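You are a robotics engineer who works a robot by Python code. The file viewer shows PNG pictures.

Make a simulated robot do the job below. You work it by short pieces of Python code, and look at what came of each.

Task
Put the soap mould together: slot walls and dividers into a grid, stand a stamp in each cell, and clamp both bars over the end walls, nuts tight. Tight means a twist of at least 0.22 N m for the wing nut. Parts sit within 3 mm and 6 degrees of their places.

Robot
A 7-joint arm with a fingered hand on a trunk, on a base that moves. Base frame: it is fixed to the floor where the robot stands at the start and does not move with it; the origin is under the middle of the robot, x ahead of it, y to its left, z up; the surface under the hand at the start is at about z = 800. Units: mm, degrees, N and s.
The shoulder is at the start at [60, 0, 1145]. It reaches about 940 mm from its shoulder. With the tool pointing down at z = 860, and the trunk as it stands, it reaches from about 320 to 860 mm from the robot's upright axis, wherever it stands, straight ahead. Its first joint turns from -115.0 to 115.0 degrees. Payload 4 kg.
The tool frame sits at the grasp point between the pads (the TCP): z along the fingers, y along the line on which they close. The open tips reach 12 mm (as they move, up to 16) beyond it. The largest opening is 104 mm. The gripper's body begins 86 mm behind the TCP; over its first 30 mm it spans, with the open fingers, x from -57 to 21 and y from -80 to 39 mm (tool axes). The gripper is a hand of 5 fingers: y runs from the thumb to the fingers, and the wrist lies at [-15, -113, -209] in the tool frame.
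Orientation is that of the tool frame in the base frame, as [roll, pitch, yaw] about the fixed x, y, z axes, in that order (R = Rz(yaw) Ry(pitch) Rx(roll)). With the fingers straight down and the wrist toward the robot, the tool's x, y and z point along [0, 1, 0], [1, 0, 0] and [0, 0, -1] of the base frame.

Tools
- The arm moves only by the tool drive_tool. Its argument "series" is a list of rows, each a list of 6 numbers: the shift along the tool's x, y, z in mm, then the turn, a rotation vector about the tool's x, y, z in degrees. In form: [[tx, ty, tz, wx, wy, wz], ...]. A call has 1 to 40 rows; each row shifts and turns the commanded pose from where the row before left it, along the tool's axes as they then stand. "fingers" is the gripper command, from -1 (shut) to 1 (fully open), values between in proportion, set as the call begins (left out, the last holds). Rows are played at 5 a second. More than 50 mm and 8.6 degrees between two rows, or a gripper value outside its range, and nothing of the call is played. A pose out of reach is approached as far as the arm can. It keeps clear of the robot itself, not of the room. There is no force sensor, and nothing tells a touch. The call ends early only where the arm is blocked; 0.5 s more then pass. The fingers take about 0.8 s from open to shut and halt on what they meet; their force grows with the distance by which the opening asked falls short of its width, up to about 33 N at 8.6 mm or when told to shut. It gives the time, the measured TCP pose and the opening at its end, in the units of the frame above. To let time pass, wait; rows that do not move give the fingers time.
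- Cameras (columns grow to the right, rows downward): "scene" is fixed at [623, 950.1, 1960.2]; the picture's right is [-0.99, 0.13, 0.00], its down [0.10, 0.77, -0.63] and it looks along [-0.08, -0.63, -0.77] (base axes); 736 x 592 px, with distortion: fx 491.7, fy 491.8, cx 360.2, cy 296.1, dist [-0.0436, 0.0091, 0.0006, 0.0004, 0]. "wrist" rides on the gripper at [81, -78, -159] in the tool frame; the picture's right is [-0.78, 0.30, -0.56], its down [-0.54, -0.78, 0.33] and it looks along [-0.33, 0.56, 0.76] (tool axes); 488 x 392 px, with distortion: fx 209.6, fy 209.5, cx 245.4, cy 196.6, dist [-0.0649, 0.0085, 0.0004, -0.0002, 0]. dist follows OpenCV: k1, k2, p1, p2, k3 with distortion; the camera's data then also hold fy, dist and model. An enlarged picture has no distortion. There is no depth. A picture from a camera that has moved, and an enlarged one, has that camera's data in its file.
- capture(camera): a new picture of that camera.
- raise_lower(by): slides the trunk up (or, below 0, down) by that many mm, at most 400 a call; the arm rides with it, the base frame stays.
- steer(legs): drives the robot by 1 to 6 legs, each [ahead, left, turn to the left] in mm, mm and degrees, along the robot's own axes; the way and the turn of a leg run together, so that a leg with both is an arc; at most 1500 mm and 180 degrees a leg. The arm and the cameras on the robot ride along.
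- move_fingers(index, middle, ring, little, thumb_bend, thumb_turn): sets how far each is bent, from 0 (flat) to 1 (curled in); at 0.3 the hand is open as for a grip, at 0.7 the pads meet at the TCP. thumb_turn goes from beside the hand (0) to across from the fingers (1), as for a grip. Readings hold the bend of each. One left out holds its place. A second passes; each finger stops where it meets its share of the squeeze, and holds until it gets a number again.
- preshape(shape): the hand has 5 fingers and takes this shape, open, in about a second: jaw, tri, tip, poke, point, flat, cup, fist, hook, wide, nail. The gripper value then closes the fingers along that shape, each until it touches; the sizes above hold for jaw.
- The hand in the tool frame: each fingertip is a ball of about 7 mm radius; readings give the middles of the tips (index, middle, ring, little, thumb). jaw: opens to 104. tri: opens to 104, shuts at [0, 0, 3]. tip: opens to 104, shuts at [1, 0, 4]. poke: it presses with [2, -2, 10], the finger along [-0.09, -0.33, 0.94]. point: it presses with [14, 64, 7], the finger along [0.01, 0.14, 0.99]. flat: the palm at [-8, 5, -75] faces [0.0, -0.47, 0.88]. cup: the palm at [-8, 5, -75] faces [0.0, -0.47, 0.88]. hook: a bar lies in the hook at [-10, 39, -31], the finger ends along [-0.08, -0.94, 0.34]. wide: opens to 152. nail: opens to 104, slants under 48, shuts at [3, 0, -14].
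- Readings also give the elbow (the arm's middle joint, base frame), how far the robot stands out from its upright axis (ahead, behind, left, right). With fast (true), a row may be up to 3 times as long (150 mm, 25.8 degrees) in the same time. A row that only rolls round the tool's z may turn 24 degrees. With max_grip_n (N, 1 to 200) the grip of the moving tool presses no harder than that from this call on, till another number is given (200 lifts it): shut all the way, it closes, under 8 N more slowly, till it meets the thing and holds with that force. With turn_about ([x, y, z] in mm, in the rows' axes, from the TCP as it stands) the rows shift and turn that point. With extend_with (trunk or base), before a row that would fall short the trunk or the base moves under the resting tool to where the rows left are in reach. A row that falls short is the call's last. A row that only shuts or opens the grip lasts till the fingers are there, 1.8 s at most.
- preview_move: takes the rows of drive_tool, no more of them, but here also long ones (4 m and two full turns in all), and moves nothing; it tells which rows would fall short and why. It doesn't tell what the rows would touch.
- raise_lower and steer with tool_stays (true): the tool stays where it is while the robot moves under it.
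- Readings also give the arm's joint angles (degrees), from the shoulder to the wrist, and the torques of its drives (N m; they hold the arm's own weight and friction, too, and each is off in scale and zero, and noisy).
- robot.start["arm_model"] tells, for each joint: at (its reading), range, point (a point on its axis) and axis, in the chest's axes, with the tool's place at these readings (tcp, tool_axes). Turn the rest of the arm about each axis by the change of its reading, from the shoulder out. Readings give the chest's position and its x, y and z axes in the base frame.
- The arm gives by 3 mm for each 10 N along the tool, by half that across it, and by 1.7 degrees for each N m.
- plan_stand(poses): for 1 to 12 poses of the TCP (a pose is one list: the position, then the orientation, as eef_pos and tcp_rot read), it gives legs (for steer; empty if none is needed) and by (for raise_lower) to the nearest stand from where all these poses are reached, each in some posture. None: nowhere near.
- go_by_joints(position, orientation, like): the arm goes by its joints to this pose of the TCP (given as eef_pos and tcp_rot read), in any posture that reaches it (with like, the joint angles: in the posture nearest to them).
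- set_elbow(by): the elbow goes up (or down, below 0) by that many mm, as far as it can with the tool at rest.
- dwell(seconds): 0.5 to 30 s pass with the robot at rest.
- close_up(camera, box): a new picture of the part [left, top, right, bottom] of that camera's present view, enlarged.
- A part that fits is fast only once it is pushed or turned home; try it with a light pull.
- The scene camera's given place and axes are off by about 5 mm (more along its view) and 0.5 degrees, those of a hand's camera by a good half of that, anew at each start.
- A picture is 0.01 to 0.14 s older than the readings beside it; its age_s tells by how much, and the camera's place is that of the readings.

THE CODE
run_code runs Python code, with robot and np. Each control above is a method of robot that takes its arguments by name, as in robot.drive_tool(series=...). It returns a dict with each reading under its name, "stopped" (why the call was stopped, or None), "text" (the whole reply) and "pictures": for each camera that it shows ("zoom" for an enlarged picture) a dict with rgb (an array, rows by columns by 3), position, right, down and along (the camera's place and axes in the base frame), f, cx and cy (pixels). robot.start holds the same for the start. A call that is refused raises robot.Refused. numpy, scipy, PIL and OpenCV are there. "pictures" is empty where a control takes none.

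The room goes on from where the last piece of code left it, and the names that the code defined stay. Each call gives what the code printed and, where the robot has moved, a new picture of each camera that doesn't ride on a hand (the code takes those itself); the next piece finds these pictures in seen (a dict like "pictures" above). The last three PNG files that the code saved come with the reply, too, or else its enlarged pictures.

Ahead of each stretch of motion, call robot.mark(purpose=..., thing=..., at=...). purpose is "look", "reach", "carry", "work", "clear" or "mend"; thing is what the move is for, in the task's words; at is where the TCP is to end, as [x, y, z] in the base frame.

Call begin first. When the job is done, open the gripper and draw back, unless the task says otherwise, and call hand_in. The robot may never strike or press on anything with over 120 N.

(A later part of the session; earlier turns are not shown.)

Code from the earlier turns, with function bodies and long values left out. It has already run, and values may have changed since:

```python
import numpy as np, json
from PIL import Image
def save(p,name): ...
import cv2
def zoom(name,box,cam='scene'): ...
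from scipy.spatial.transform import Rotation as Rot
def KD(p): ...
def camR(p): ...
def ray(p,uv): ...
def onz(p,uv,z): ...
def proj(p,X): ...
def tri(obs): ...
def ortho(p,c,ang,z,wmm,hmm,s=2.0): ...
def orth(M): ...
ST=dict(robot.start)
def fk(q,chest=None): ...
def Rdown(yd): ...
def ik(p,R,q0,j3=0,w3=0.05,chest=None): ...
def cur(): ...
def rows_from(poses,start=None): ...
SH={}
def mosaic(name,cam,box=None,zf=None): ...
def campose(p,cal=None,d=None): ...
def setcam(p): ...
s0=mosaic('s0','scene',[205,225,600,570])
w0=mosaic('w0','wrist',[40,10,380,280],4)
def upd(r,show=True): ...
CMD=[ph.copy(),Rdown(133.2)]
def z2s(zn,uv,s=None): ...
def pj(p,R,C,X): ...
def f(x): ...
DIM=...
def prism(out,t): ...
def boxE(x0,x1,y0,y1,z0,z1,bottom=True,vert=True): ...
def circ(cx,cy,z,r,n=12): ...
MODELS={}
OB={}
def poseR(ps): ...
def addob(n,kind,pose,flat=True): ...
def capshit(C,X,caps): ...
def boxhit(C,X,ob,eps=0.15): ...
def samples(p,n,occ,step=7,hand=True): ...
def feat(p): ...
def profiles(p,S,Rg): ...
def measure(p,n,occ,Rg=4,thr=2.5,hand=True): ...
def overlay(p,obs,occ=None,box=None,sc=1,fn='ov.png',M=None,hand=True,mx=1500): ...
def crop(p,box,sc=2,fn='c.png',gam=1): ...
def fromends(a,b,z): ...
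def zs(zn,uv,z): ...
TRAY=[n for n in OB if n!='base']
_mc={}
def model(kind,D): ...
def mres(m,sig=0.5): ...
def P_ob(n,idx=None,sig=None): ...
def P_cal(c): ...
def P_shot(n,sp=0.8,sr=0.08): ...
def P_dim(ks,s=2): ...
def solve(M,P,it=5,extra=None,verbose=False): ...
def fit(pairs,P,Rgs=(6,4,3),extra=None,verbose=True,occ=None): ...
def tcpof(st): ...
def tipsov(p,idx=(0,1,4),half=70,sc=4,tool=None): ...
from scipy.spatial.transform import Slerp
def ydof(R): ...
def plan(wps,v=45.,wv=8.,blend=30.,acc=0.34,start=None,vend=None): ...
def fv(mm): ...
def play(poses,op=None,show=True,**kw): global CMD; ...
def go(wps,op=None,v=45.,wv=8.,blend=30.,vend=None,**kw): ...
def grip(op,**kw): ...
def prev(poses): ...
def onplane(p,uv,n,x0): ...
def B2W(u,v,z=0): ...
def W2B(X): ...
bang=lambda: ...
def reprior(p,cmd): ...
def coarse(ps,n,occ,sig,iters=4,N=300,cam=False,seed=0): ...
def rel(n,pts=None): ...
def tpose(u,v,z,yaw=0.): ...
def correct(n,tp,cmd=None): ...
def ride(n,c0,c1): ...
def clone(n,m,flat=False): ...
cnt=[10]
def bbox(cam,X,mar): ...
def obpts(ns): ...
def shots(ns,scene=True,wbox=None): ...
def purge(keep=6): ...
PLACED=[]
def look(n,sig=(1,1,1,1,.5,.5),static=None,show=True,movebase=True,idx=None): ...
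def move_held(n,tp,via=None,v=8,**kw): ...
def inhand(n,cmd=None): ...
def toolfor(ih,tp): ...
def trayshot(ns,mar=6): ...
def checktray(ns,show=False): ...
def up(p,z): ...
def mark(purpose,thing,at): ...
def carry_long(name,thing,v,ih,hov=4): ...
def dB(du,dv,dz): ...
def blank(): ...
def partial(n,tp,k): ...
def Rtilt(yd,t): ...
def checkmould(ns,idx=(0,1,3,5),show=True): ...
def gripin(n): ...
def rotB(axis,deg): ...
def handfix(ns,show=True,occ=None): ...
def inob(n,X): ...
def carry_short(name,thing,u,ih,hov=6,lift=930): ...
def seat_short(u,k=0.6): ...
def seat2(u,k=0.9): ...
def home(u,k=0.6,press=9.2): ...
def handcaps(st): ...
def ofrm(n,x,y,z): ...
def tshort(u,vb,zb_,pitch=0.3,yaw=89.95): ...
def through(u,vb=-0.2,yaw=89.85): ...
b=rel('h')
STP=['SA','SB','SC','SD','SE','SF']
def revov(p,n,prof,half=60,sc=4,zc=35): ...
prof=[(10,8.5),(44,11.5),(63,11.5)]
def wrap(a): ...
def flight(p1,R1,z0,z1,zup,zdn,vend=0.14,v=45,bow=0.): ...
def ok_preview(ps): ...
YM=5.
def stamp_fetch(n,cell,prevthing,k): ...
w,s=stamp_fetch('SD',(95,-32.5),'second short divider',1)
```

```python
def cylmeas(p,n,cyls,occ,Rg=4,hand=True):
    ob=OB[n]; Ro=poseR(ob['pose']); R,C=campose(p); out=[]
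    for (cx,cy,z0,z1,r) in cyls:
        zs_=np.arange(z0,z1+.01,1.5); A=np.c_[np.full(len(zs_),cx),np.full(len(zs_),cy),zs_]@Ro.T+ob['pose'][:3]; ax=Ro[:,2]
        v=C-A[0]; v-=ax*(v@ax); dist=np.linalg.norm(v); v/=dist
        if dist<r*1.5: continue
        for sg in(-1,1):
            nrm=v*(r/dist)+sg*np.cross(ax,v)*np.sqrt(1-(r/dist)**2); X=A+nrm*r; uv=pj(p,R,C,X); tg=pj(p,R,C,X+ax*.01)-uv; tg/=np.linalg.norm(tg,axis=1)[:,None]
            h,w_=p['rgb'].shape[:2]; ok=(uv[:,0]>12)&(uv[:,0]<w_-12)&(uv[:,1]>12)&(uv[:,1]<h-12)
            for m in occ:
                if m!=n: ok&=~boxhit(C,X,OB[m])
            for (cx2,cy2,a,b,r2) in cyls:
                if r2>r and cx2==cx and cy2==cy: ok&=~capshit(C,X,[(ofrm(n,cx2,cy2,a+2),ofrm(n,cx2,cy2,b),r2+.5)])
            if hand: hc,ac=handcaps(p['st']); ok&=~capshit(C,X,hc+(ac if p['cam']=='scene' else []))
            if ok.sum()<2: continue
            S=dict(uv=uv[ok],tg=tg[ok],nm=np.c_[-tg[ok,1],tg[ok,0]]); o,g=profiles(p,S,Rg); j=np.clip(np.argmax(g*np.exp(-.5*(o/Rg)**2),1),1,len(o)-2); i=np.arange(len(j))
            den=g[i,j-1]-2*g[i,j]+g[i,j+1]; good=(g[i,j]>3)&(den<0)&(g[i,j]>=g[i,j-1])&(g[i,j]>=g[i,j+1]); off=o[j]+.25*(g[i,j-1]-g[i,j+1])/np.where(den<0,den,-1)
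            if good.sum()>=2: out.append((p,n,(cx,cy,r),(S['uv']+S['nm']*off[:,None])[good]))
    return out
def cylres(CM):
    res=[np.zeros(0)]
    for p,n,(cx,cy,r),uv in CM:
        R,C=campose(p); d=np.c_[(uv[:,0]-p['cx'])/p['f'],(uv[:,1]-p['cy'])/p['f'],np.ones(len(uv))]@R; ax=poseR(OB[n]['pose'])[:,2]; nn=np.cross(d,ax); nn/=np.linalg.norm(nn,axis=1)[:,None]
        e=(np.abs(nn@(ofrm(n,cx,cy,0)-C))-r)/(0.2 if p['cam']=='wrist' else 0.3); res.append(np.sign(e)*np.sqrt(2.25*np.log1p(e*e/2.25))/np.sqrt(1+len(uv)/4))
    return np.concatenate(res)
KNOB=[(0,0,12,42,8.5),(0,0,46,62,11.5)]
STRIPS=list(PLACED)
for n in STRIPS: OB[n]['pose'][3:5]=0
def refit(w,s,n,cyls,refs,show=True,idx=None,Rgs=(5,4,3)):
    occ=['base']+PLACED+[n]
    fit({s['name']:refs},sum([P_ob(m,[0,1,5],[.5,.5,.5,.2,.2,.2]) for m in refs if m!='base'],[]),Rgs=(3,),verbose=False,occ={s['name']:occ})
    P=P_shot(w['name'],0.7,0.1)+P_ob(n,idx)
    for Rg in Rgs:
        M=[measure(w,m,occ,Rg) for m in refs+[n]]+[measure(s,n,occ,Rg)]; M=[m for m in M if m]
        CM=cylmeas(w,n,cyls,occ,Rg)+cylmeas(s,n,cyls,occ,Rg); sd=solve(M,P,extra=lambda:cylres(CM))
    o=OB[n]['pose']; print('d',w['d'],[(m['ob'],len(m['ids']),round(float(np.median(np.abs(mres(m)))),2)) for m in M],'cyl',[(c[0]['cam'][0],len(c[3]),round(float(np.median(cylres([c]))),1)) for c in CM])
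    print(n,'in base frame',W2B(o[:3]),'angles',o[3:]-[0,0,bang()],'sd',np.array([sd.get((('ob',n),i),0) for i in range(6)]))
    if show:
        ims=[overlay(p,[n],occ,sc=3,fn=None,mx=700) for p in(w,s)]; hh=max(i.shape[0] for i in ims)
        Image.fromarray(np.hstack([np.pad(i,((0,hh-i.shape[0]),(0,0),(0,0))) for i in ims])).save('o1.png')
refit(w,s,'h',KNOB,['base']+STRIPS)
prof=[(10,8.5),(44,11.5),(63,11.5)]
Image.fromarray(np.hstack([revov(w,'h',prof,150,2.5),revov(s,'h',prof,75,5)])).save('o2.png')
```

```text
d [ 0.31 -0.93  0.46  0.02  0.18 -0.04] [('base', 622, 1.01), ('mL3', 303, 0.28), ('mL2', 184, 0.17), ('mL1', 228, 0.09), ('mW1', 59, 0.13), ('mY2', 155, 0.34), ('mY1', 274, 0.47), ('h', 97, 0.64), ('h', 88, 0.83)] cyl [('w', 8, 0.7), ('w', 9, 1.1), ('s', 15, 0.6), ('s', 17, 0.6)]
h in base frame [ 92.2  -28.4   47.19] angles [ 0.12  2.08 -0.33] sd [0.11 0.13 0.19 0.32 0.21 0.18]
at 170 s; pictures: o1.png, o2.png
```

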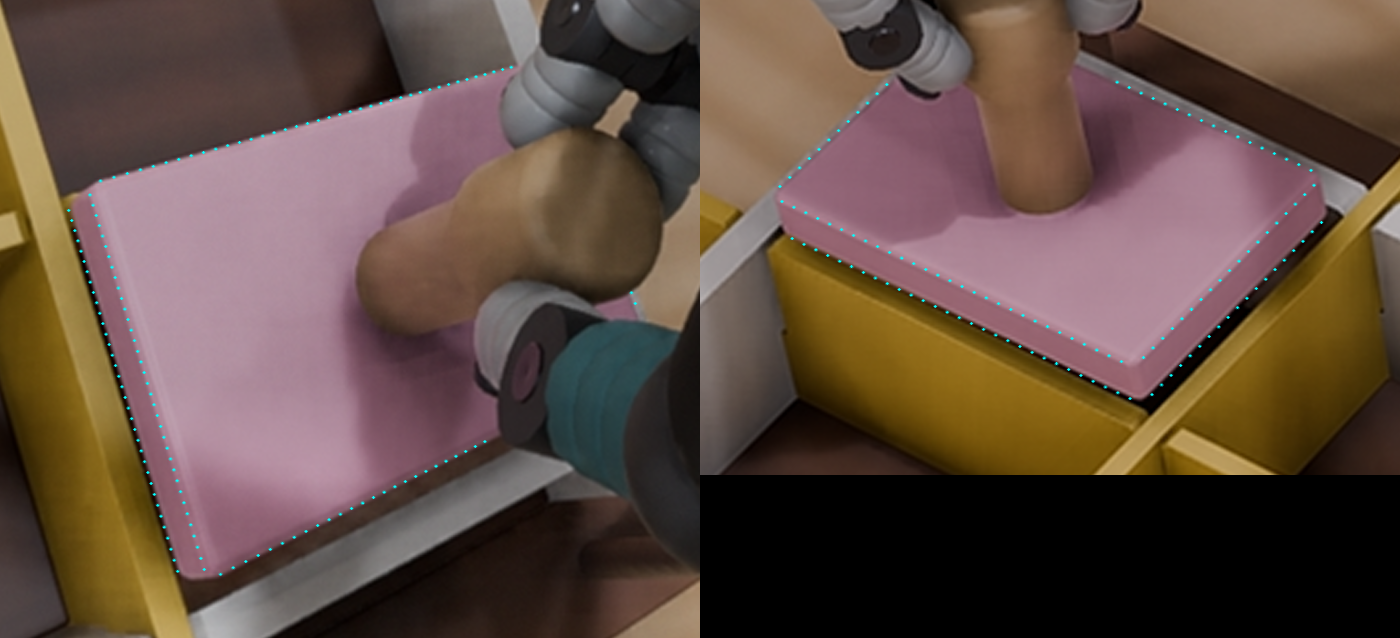

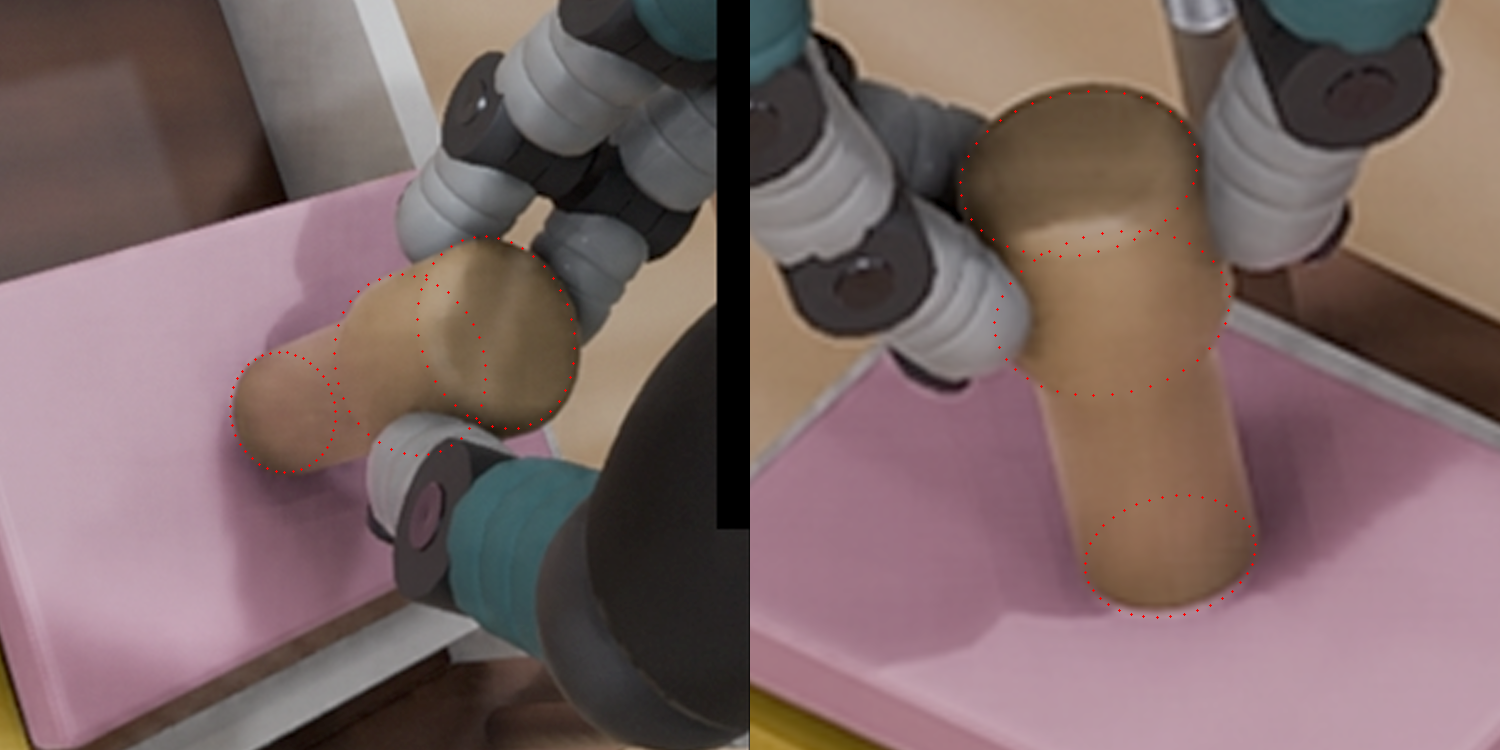

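```python
def tstamp(cell,z):
    tp=tpose(cell[0],cell[1],z); y=OB['h']['pose'][5]; tp[5]=y+((tp[5]-y+90)%180-90); return tp
def stamp_set(cell):
    z0=W2B(OB['h']['pose'][:3])[2]
    move_held('h',tstamp(cell,36),via=[tstamp(cell,min(z0,45.5)),tstamp(cell,43.5)],v=4,wv=1.5,show=False)
    e=cur()[0]-CMD[0]; print('entered? err',e,ST['fingertips'][0],ST['joint torques'])
    w,s=shots(['h'],wbox=[100,100,330,330]); 
    occ=['base']+PLACED+['h']; coarse([w,s],'h',occ[:-1],[1,1,3,2,2,1],iters=3,N=200); refit(w,s,'h',KNOB,['base']+STRIPS)
    return W2B(OB['h']['pose'][:3])[2]<38 and np.abs(OB['h']['pose'][3:5]).max()<2.5
def stamp_down(cell):
    t=partial('h',tstamp(cell,-1.0),0.5); move_held('h',t,v=12,vend=0.2)
cell=(95,-32.6)
ok=stamp_set(cell); print(ok)
if ok: stamp_down(cell)
```

```text
entered? err [0.26 1.   1.17] [9.2, 14.1, 3.8] [-0.47, -18.44, 2.45, -7.02, -0.02, -1.25, 0.04]
d [-0.38 -1.02  0.34 -0.09  0.12 -0.03] [('base', 285, 1.42), ('mL3', 146, 0.3), ('mL2', 130, 0.25), ('mL1', 125, 0.11), ('mW1', 62, 0.18), ('mY2', 161, 0.23), ('h', 72, 0.15), ('h', 54, 0.28)] cyl [('w', 14, 0.5), ('w', 4, 1.3), ('w', 2, -0.5), ('w', 2, 0.8), ('s', 14, 0.6), ('s', 13, 0.7)]
h in base frame [ 94.17 -33.11  35.95] angles [ 0.14  0.23 -0.17] sd [0.12 0.14 0.2  0.2  0.21 0.18]
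True
t 173.4 pos [752.1, -86.6, 889.1] rot [177.2, 1.7, 95.6] yd 5.7 open 15.8 stopped None 
 q [27.2, 65.1, 30.4, 67.8, -42.6, 16.0, 8.8] tau [-0.55, -17.01, 1.82, -6.21, -0.04, -0.85, 0.04] 
 tips [[9.2, 14.1, 3.8], [-8.7, 13.3, 3.7], [-25.1, -4.5, -65.2], [-36.9, -5.3, -70.7], [0.0, -16.9, 2.5]] bend [0.65, 0.66, 1.0, 1.0, 0.62, 1.0]
 cmd [750.78 -87.94 886.58] meas-cmd [1.32 1.34 2.52] rot err [ 0.   -0.37  0.21]
at 173 s; pictures: scene, o1.png
```

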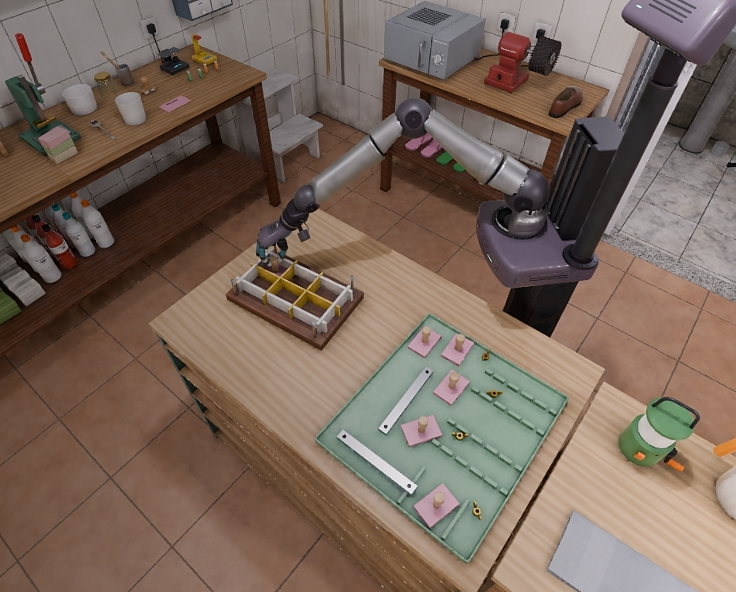

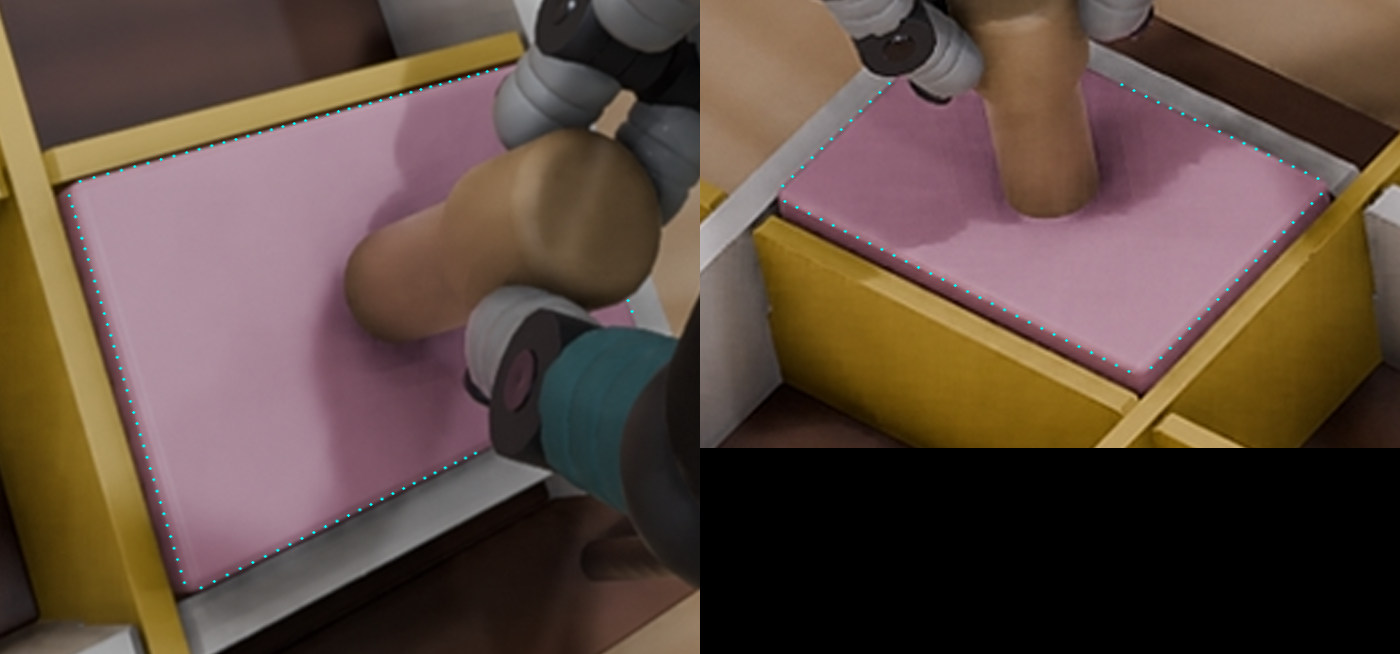

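```python
def stamp_verify(cell):
    OB['h']['pose'][:]=tstamp(cell,0.); w,s=shots(['h'],wbox=[100,100,330,330]); occ=['base']+PLACED+['h']
    fit({w['name']:STRIPS},P_shot(w['name'],0.9,0.1),Rgs=(6,4),verbose=False,occ={w['name']:occ})
    OB['h']['pose'][2]+=1.5; coarse([w,s],'h',occ[:-1],[.5,.5,1.5,.5,.5,.3],iters=2,N=150); refit(w,s,'h',KNOB,STRIPS,show=False)
    Image.fromarray(np.hstack([revov(w,'h',prof,150,2),revov(s,'h',prof,75,4)])).save('o2.png')
    return W2B(OB['h']['pose'][:3])[2]
print(stamp_verify(cell))
```

```text
d [ 0.59 -1.16 -0.24  0.03  0.09 -0.06] [('mL3', 137, 0.23), ('mL2', 137, 0.14), ('mL1', 145, 0.24), ('mW1', 65, 0.12), ('mY2', 190, 0.36), ('h', 37, 0.77), ('h', 11, 1.79)] cyl [('w', 13, 0.5), ('w', 7, 0.8), ('w', 2, 0.2), ('s', 16, 0.5), ('s', 14, 0.3)]
h in base frame [ 93.75 -33.74   3.73] angles [-2.36  2.23 -0.07] sd [0.18 0.19 0.38 0.29 0.5  0.3 ]
3.7280187032090453
at 173 s; pictures: o2.png
```

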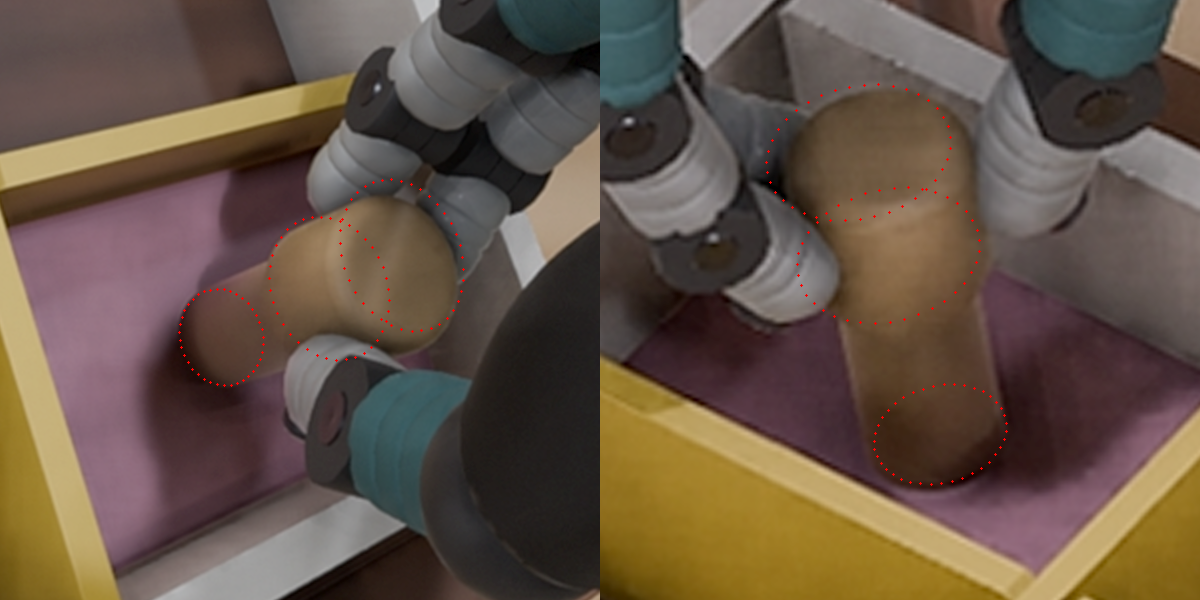

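```python
MODELS['knob']=lambda D:(np.array(circ(0,0,63.3,11.45,24),float),np.array([[-1,1,-1,1,0,5.]]))
def knobfit(ps,pose,occ,idx=(0,1,2),Rgs=(7,5,3),hand=True):
    addob('k','knob',pose,flat=False); P=P_ob('k',idx,[3,3,5,2,2,2])
    for Rg in Rgs:
        M=[];CM=[]
        for p in ps:
            m=measure(p,'k',occ,Rg,hand=hand)
            if m:
                E=model('knob',DIM)[0][m['ids']].mean(1)*[1,1,0]; v=poseR(OB['k']['pose']).T@(OB['k']['pose'][:3]-p['position']); v[2]=0; k=(E@v)/np.linalg.norm(v)/11.45>0.25
                if k.sum()>1: M.append({a:(b[k] if isinstance(b,np.ndarray) else b) for a,b in m.items()})
            CM+=cylmeas(p,'k',KNOB,occ,Rg,hand=hand)
        sd=solve(M,P,extra=lambda:cylres(CM))
    return OB['k']['pose'].copy(),[sd[(('ob','k'),i)] for i in idx]
def stamp_verify(cell,ws=None):
    OB['h']['pose'][:]=tstamp(cell,0.); w,s=ws or shots(['h'],wbox=[100,100,330,330]); occ=['base']+PLACED
    fit({w['name']:STRIPS},P_shot(w['name'],0.9,0.1),Rgs=(6,4),verbose=False,occ={w['name']:occ+['h']})
    po,sd=knobfit([w,s],tstamp(cell,0.5),occ,idx=range(5)); OB['h']['pose'][:]=po
    print('stamp in base frame',W2B(po[:3]),'tilt',po[3:5],'sd',np.array(sd))
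    Image.fromarray(np.hstack([revov(w,'h',prof,130,1.5),revov(s,'h',prof,65,3)])).save('o2.png')
    return W2B(po[:3])[2]
print(stamp_verify(cell,(SH['w%d'%cnt[0]],SH['s%d'%cnt[0]])))
```

```text
stamp in base frame [ 93.53 -32.39   1.86] tilt [0.75 1.53] sd [0.32 0.37 0.48 0.25 0.84]
1.8632305247303975
at 173 s; pictures: o2.png
```

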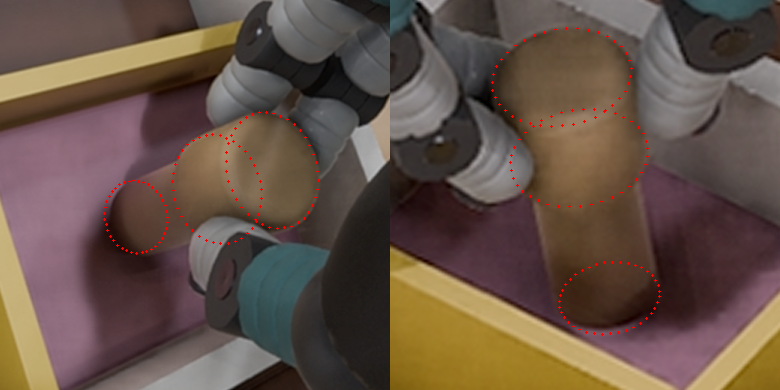

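```python
for n in ['SC','SE','SF','SB']:
    po,sd=knobfit([w0,s0],OB[n]['pose'],[],idx=range(3)); print(n,po[:3]-OB[n]['pose'][:3],np.array(sd))
blank()
```

```text
SC [-0.01  0.08  1.17] [0.11 0.07 0.27]
SE [-0.02  0.02  0.6 ] [0.11 0.07 0.23]
SF [ 0.03 -0.08  1.24] [0.09 0.07 0.13]
SB [0.21 0.32 1.11] [0.1  0.09 0.22]
at 173 s; pictures: o1.png
```

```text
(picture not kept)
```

```python
MODELS['knob']=lambda D:(np.array(circ(0,0,64.4,11.45,24),float),np.array([[-1,1,-1,1,0,5.]])); _mc.clear(); prof=[(10.5,8.5),(45,11.5),(64.4,11.5)]
def stamp_done(name,cell): addob(name,'stamp',tstamp(cell,0)); PLACED.append(name)
def stamp_fetch(n,cell,prevthing,k,ym=YM):
    o=OB[n]['pose']; rot=(bang()-o[5]+90)%180-90
    R_=Rtilt(ym-rot,2); g=ofrm(n,0,0,57.5)-R_[:,1]*0.5
    mark('clear',prevthing,up(CMD[0],935)); grip(38,show=False)
    ps=flight(g,R_,948,935,CMD[0][2]+35,905,bow=25); ok_preview(ps); mark('reach','stamp %d'%k,g); play(ps,show=False)
    e=cur()[0]-CMD[0]; print('at stamp, err',e,ST['joint angles']); assert np.abs(e).max()<4.5
    ih=inhand(n); grip(0,max_grip_n=12,show=False); print(ST['opening'],ST['fingertips'])
    tp=tpose(cell[0],cell[1],47); tp[5]=o[5]+rot; t,Rt=toolfor(ih,tp)
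    mark('carry','stamp %d'%k,up(t,t[2]-47)); ps=flight(t,Rt,972,977,925,962,bow=25); ok_preview(ps); play(ps)
    addob('h','stamp',tp,flat=False); TRAY.remove(n)
    w,s=shots(['base','h']); occ=['base']+PLACED+['h']
    fit({s['name']:['base']},P_ob('base',[0,1,5]),Rgs=(4,),verbose=False,occ={s['name']:occ})
    fit({w['name']:STRIPS},P_shot(w['name'],0.9,0.1),Rgs=(7,4),verbose=False,occ={w['name']:occ})
    coarse([w,s],'h',occ[:-1],[3,3,2,2,2,2],iters=4,N=250); refit(w,s,'h',KNOB,['base']+STRIPS); purge()
    return w,s
stamp_done('m1',cell)
cell=(95,32.4)
w,s=stamp_fetch('SE',cell,'stamp 1',2)
```

```text
at stamp, err [ 0.53 -0.9   0.47] [-53.5, 51.0, -3.3, 96.1, -36.8, -7.6, 35.0]
15.9 [[9.4, 11.8, 3.7], [-9.0, 13.6, 4.1], [-23.6, -7.0, -61.7], [-36.3, -8.1, -66.4], [-0.5, -17.7, 2.0]]
t 187.5 pos [794.6, -33.3, 934.6] rot [178.1, -0.1, 95.0] yd 5.0 open 16.1 stopped None 
 q [19.2, 65.2, 30.0, 56.4, -34.2, 26.0, 6.1] tau [-0.65, -19.7, 1.93, -7.97, -0.06, -1.26, 0.06] 
 tips [[9.0, 12.3, 3.8], [-9.0, 13.6, 4.1], [-24.9, -4.8, -66.3], [-37.2, -5.9, -71.4], [-0.5, -17.7, 2.0]] bend [0.66, 0.66, 1.0, 1.0, 0.61, 1.0]
 cmd [793.33 -34.06 934.65] meas-cmd [ 1.27  0.76 -0.05] rot err [0.09 0.11 0.  ]
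d [ 0.13 -0.84  0.19  0.12  0.11  0.  ] [('base', 533, 0.46), ('mL3', 154, 0.32), ('mL2', 275, 0.14), ('mL1', 215, 0.13), ('mW1', 48, 0.17), ('mY2', 172, 0.29), ('mY1', 211, 0.5), ('h', 94, 0.63), ('h', 92, 0.59)] cyl [('w', 13, 0.6), ('w', 2, 1.5), ('w', 2, 1.5), ('s', 14, 0.6), ('s', 14, 0.7)]
h in base frame [94.49 32.47 46.54] angles [   1.61    0.29 -179.82] sd [0.1  0.14 0.19 0.29 0.21 0.17]
at 187 s; pictures: scene, o1.png
```

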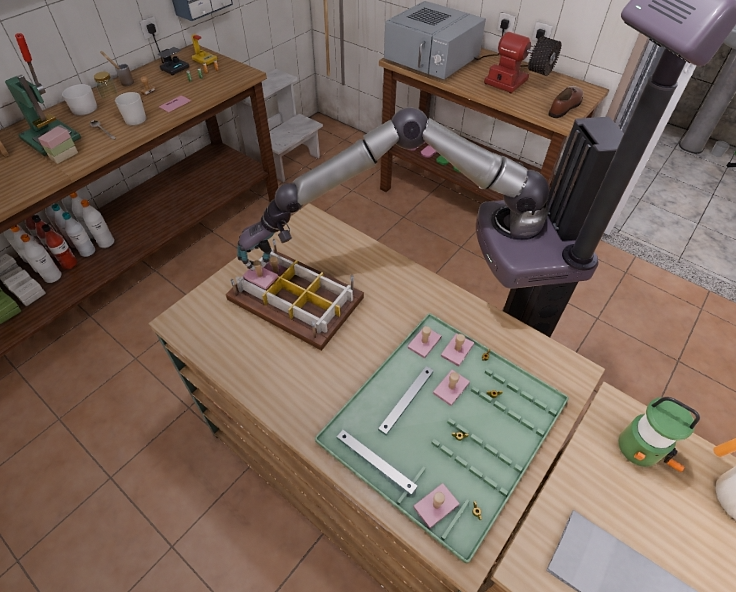

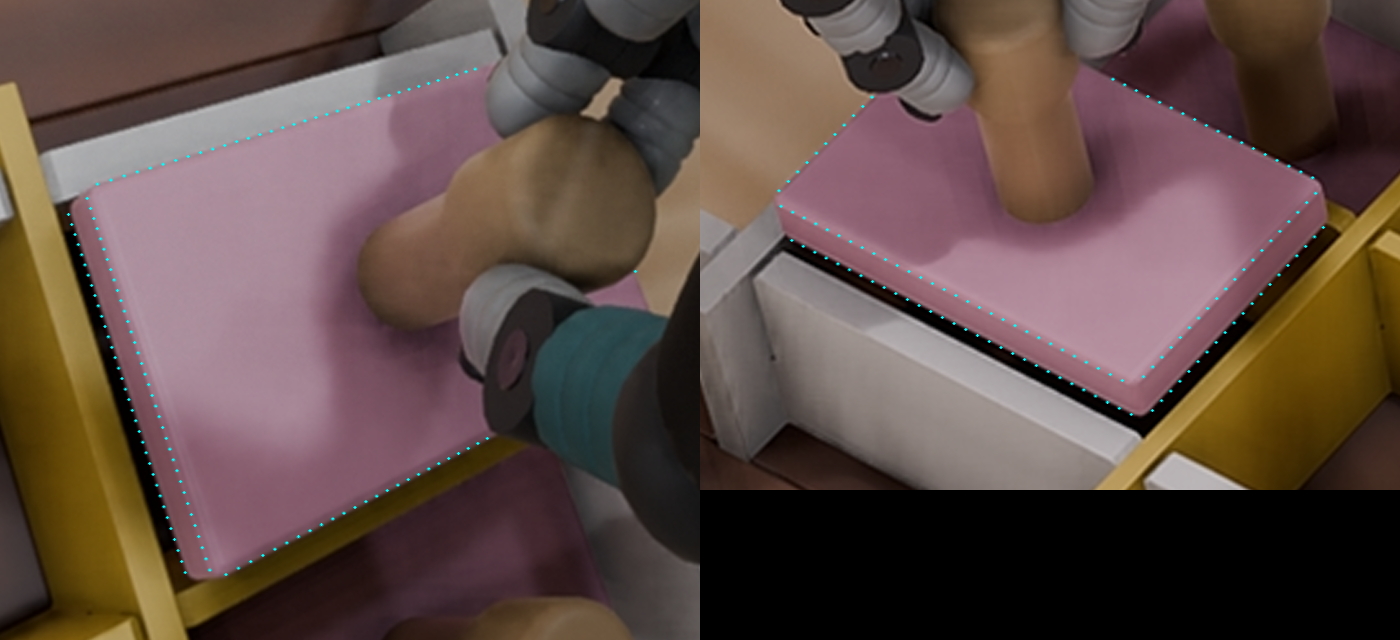

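```python
def stamp_place(cell):
    ok=stamp_set((cell[0]+0.3,cell[1]+0.2)); print(ok)
    if not ok: return False
    t=partial('h',tstamp(cell,-1.5),0.5); move_held('h',t,v=12,vend=0.2,show=False); print('err',cur()[0]-CMD[0])
    return stamp_verify(cell)<2
print(stamp_place(cell))
```

```text
entered? err [ 2.05  0.81 -1.18] [9.0, 12.3, 3.8] [-0.36, -19.94, 2.18, -7.48, 0.0, -1.21, 0.05]
d [-1.14 -0.7   1.07  0.04 -0.09  0.06] [('base', 211, 0.48), ('mL3', 41, 0.25), ('mL2', 130, 0.12), ('mL1', 124, 0.09), ('mW1', 50, 0.2), ('mY2', 121, 0.28), ('h', 71, 0.91), ('h', 57, 1.01)] cyl [('w', 10, 0.2), ('w', 8, 1.0), ('w', 6, -0.6), ('s', 12, 1.1), ('s', 16, -0.3)]
h in base frame [94.32 33.1  33.85] angles [  -0.08    2.24 -179.43] sd [0.13 0.16 0.26 0.27 0.24 0.21]
True
err [0.29 2.19 1.42]
stamp in base frame [94.39 32.52  1.44] tilt [-0.11 -0.2 ] sd [0.33 0.35 0.46 0.29 0.72]
True
at 191 s; pictures: scene, o1.png, o2.png
```

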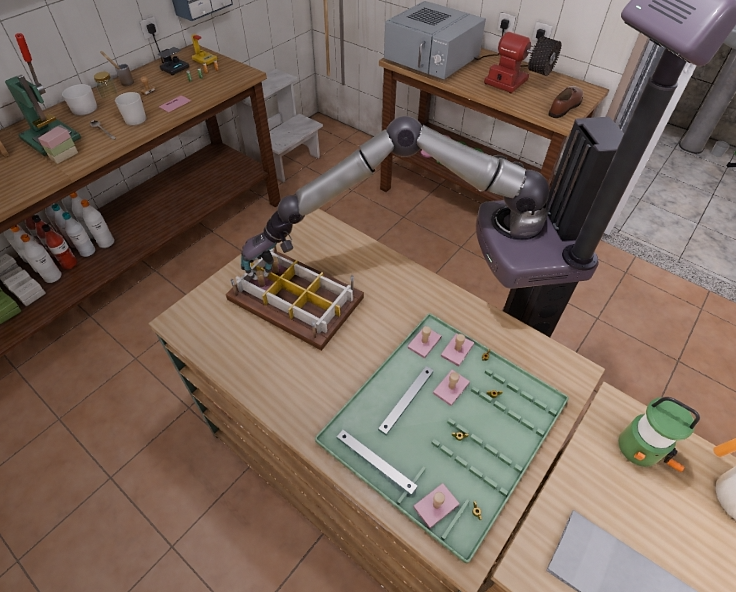

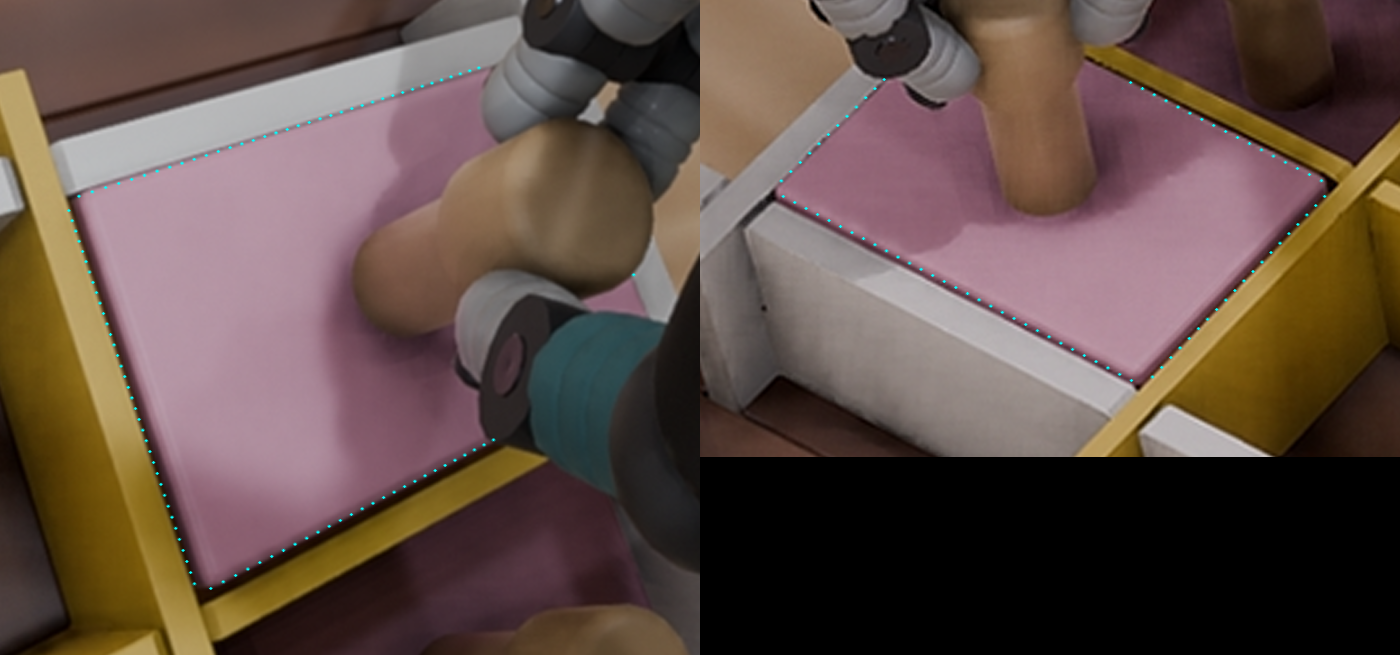

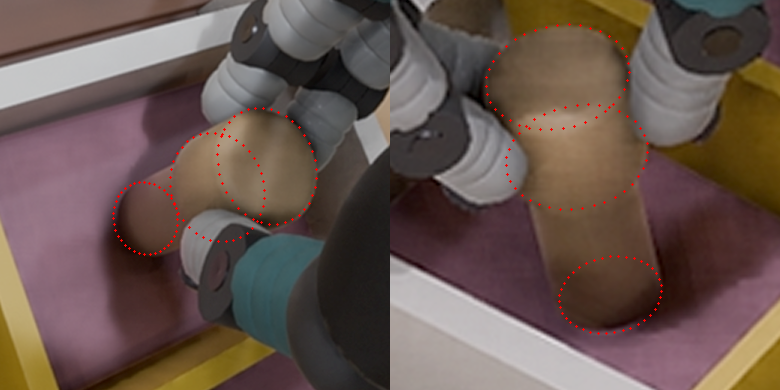

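```python
def stamp_place(cell):
    c2=(cell[0]+0.3,cell[1]+0.2); ok=stamp_set(c2); print(ok)
    if not ok: return False
    OB['h']['pose'][:]=tstamp(c2,36); move_held('h',tstamp(c2,-1.2),v=12,vend=0.2,show=False); print('err',cur()[0]-CMD[0])
    return stamp_verify(cell)<2
stamp_done('m2',cell)
cell=(-0.2,-32.6)
w,s=stamp_fetch('SF',cell,'stamp 2',3)
```

```text
at stamp, err [-0.41  0.81  2.36] [-42.7, 74.9, 36.5, 53.3, -45.3, 23.2, 6.9]
14.6 [[8.8, 12.2, 4.0], [-9.3, 13.8, 3.8], [-24.3, -7.0, -63.1], [-35.4, -7.2, -68.9], [0.3, -16.7, 3.4]]
t 206.4 pos [680.9, -24.0, 936.0] rot [178.2, -0.1, 95.4] yd 5.4 open 14.6 stopped None 
 q [20.2, 48.3, 20.9, 88.3, -34.7, 8.7, 16.2] tau [-0.63, -16.6, 1.36, -6.9, 0.0, -1.13, 0.05] 
 tips [[8.8, 12.2, 4.0], [-9.3, 13.8, 3.8], [-24.5, -3.8, -64.8], [-37.5, -4.9, -70.5], [0.3, -16.7, 3.4]] bend [0.66, 0.65, 1.0, 1.0, 0.63, 1.0]
 cmd [678.48 -24.37 934.65] meas-cmd [2.42 0.37 1.35] rot err [0.08 0.21 0.4 ]
d [-0.31 -0.09  0.42  0.04  0.1   0.01] [('base', 683, 0.93), ('mL3', 255, 0.25), ('mL2', 182, 0.26), ('mL1', 257, 0.2), ('mW1', 27, 0.22), ('mW2', 217, 1.43), ('mY2', 60, 0.37), ('mY1', 156, 0.34), ('h', 91, 0.38), ('h', 93, 0.57)] cyl [('w', 14, 0.2), ('w', 4, 1.5), ('s', 14, 0.6), ('s', 15, 0.7)]
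h in base frame [  0.57 -32.29  46.08] angles [   0.73   -0.35 -181.36] sd [0.11 0.13 0.19 0.31 0.23 0.18]
at 206 s; pictures: scene, o1.png
```

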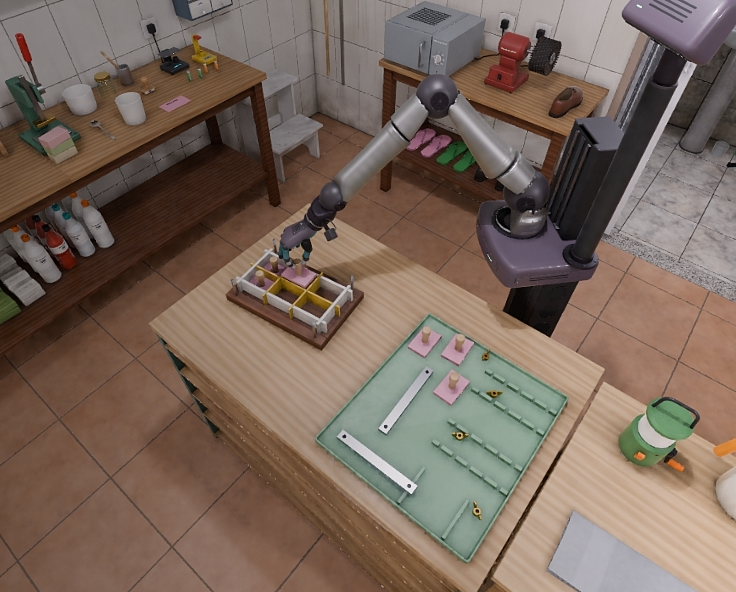

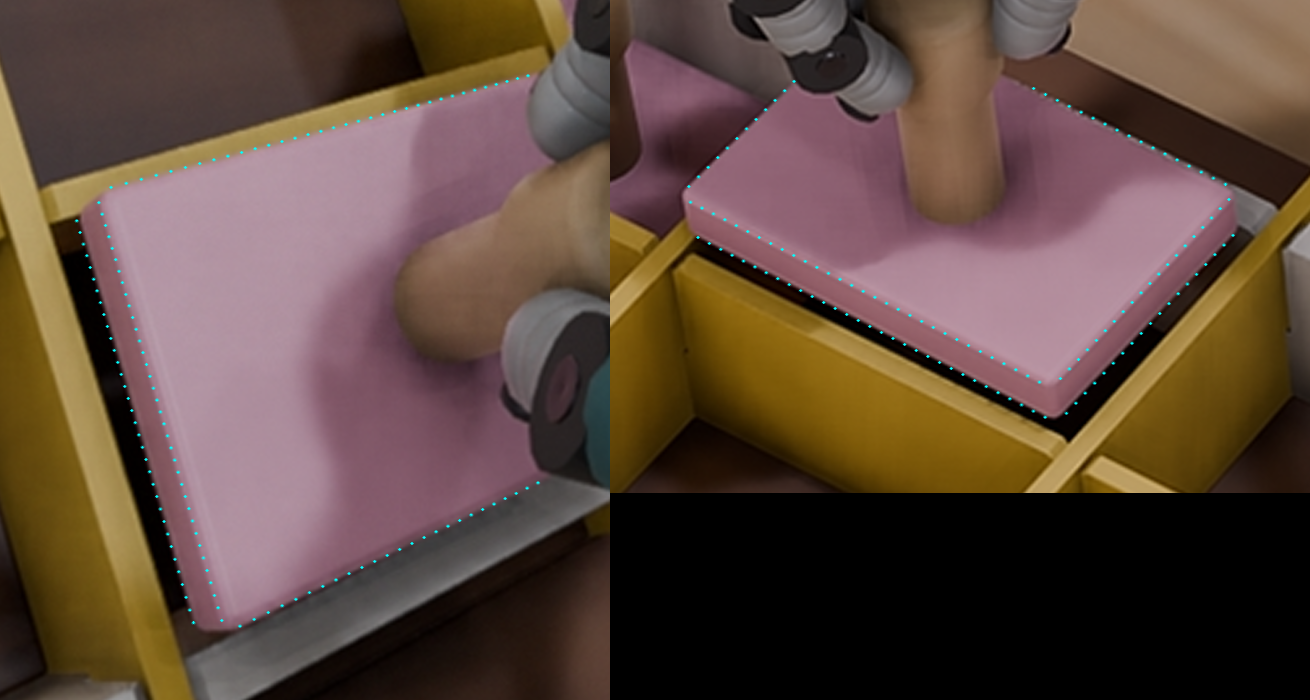

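```python
print(stamp_place(cell))
```

```text
entered? err [1.3  0.64 0.55] [8.8, 12.2, 4.0] [-0.63, -16.11, 1.27, -6.73, 0.01, -1.23, 0.05]
d [-0.87 -0.78 -0.01 -0.09 -0.04 -0.02] [('base', 327, 0.89), ('mL3', 143, 0.26), ('mL2', 128, 0.36), ('mL1', 168, 0.22), ('mW1', 25, 0.23), ('mY2', 57, 0.36), ('mY1', 147, 0.21), ('h', 69, 0.81), ('h', 57, 1.03)] cyl [('w', 13, 0.0), ('w', 5, 1.2), ('s', 10, 1.2), ('s', 16, -0.2)]
h in base frame [ -1.03 -32.53  35.08] angles [   1.24    2.97 -179.85] sd [0.13 0.16 0.24 0.42 0.29 0.24]
False
False
at 208 s; pictures: scene, o1.png
```

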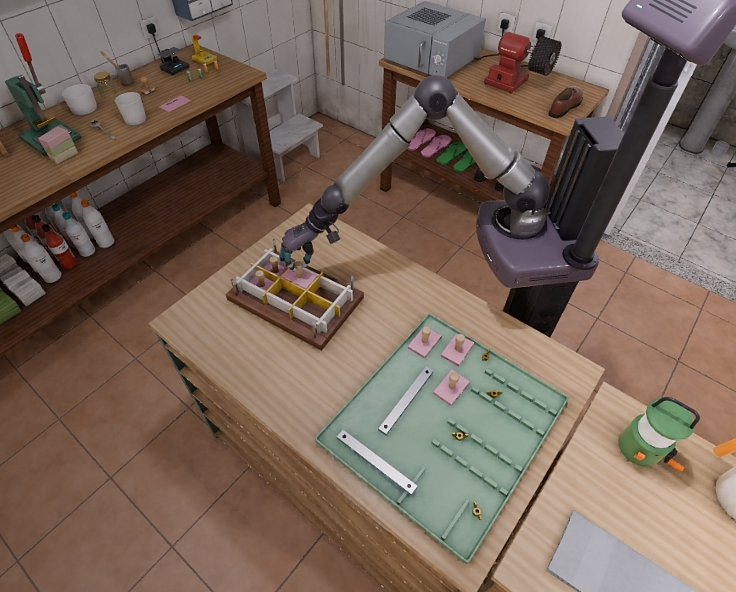

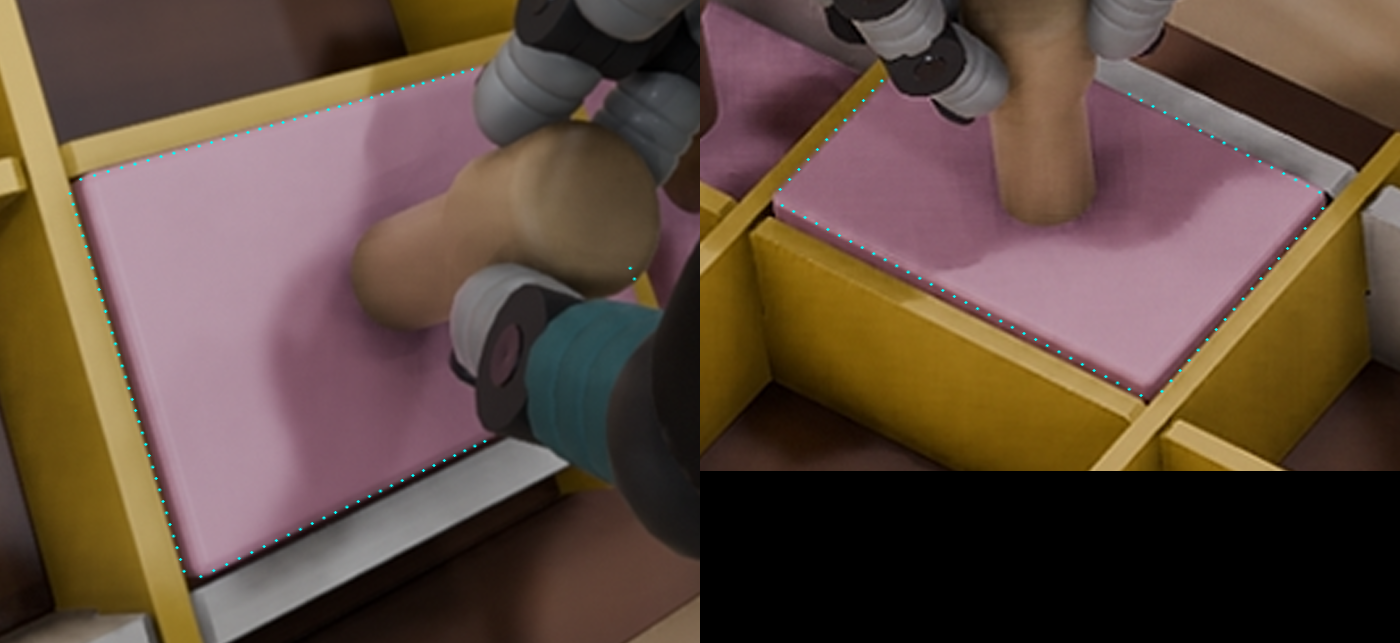

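```python
def stamp_finish(cell):
    c2=(cell[0]+0.3,cell[1]+0.2); OB['h']['pose'][:]=tstamp(c2,36); move_held('h',tstamp(c2,-1.2),v=12,vend=0.2,show=False); print('err',cur()[0]-CMD[0])
    return stamp_verify(cell)<2
def stamp_place(cell):
    c2=(cell[0]+0.3,cell[1]+0.2); z0=W2B(OB['h']['pose'][:3])[2]
    move_held('h',tstamp(c2,36),via=[tstamp(c2,min(z0,45.5)),tstamp(c2,43.5)],v=4,wv=1.5,show=False)
    e=cur()[0]-CMD[0]; w,s=shots(['h'],wbox=[100,100,330,330]); occ=['base']+PLACED
    fit({w['name']:STRIPS},P_shot(w['name'],0.9,0.1),Rgs=(6,4),verbose=False,occ={w['name']:occ+['h']})
    po,sd=knobfit([w,s],tstamp(c2,36.5),occ,idx=range(5)); print('entered? err',e,W2B(po[:3]),po[3:5])
    ims=[overlay(p,['h'],occ,sc=2,fn=None,mx=500) for p in(w,s)]; hh=max(i.shape[0] for i in ims); Image.fromarray(np.hstack([np.pad(i,((0,hh-i.shape[0]),(0,0),(0,0))) for i in ims])).save('o1.png')
    if e[2]>3.2 or W2B(po[:3])[2]>38.3 or np.abs(po[3:5]).max()>2.5: return False
    return stamp_finish(cell)
print(stamp_finish(cell))
```

```text
err [2.1  2.84 3.15]
stamp in base frame [ -1.35 -31.97   0.53] tilt [-0.12 -1.24] sd [0.3  0.47 0.52 0.41 0.82]
True
at 210 s; pictures: scene, o2.png
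```

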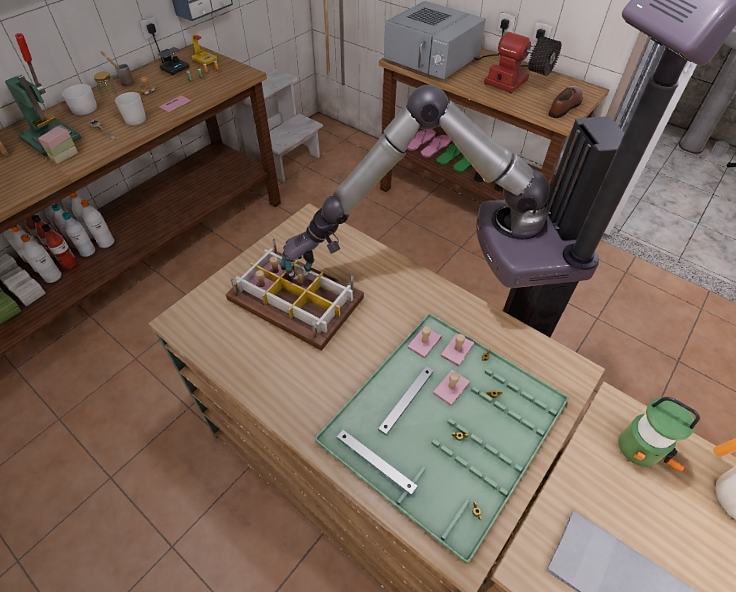

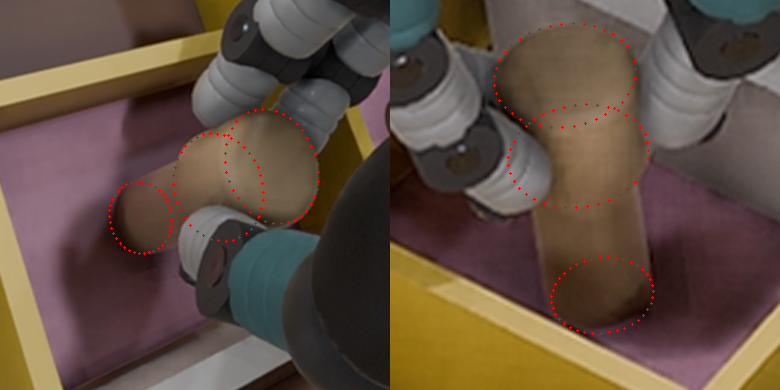

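```python
stamp_done('m3',cell)
cell=(-0.2,32.4)
w,s=stamp_fetch('SC',cell,'stamp 3',4,ym=-10)
import shutil; shutil.copy('o1.png','o3.png')
hb=W2B(OB['h']['pose'][:3])
if np.abs(hb[:2]-cell).max()<6 and np.abs(OB['h']['pose'][3:5]).max()<4: print(stamp_place(cell))
```

```text
at stamp, err [-1.04  1.63  0.82] [-35.9, 42.0, 13.1, 123.0, -25.5, -21.4, -1.8]
15.9 [[8.7, 11.3, 3.5], [-9.1, 14.9, 4.1], [-24.6, -7.7, -58.2], [-36.0, -7.3, -64.4], [0.3, -16.6, 3.4]]
t 221.9 pos [721.6, 28.1, 934.6] rot [178.0, -0.1, 80.3] yd -9.7 open 13.0 stopped None 
 q [-7.7, 50.7, -6.7, 79.6, -19.2, 12.5, 32.4] tau [-0.5, -17.36, -0.96, -7.44, -0.11, -1.05, 0.06] 
 tips [[9.1, 10.1, 5.3], [-9.1, 14.9, 4.1], [-25.1, -4.6, -65.3], [-37.0, -5.1, -69.6], [0.5, -16.2, 3.8]] bend [0.67, 0.64, 1.0, 1.0, 0.64, 1.0]
 cmd [719.53  26.17 934.65] meas-cmd [ 2.07  1.93 -0.05] rot err [ 0.1  -0.02  0.3 ]
d [-0.67 -0.78 -0.29  0.14  0.06  0.02] [('base', 633, 0.28), ('mL3', 132, 0.36), ('mL2', 176, 0.6), ('mL1', 232, 0.56), ('mW1', 16, 0.52), ('mW2', 114, 1.5), ('mY2', 41, 0.44), ('mY1', 159, 0.47), ('h', 117, 0.49), ('h', 94, 0.66)] cyl [('w', 13, 0.3), ('w', 2, 1.7), ('s', 11, 0.5), ('s', 12, 0.4)]
h in base frame [-0.76 33.03 45.25] angles [  -0.17   -0.77 -183.12] sd [0.1  0.14 0.22 0.27 0.23 0.15]
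entered? err [0.44 2.2  0.6 ] [ 0.11 32.44 36.17] [-0.43  1.59]
err [-0.96  0.8   3.8 ]
stamp in base frame [-2.11 32.12  0.8 ] tilt [ 0.05 -2.  ] sd [0.42 0.58 0.72 0.45 1.19]
True
at 225 s; pictures: scene, o3.png, o1.png, o2.png
```

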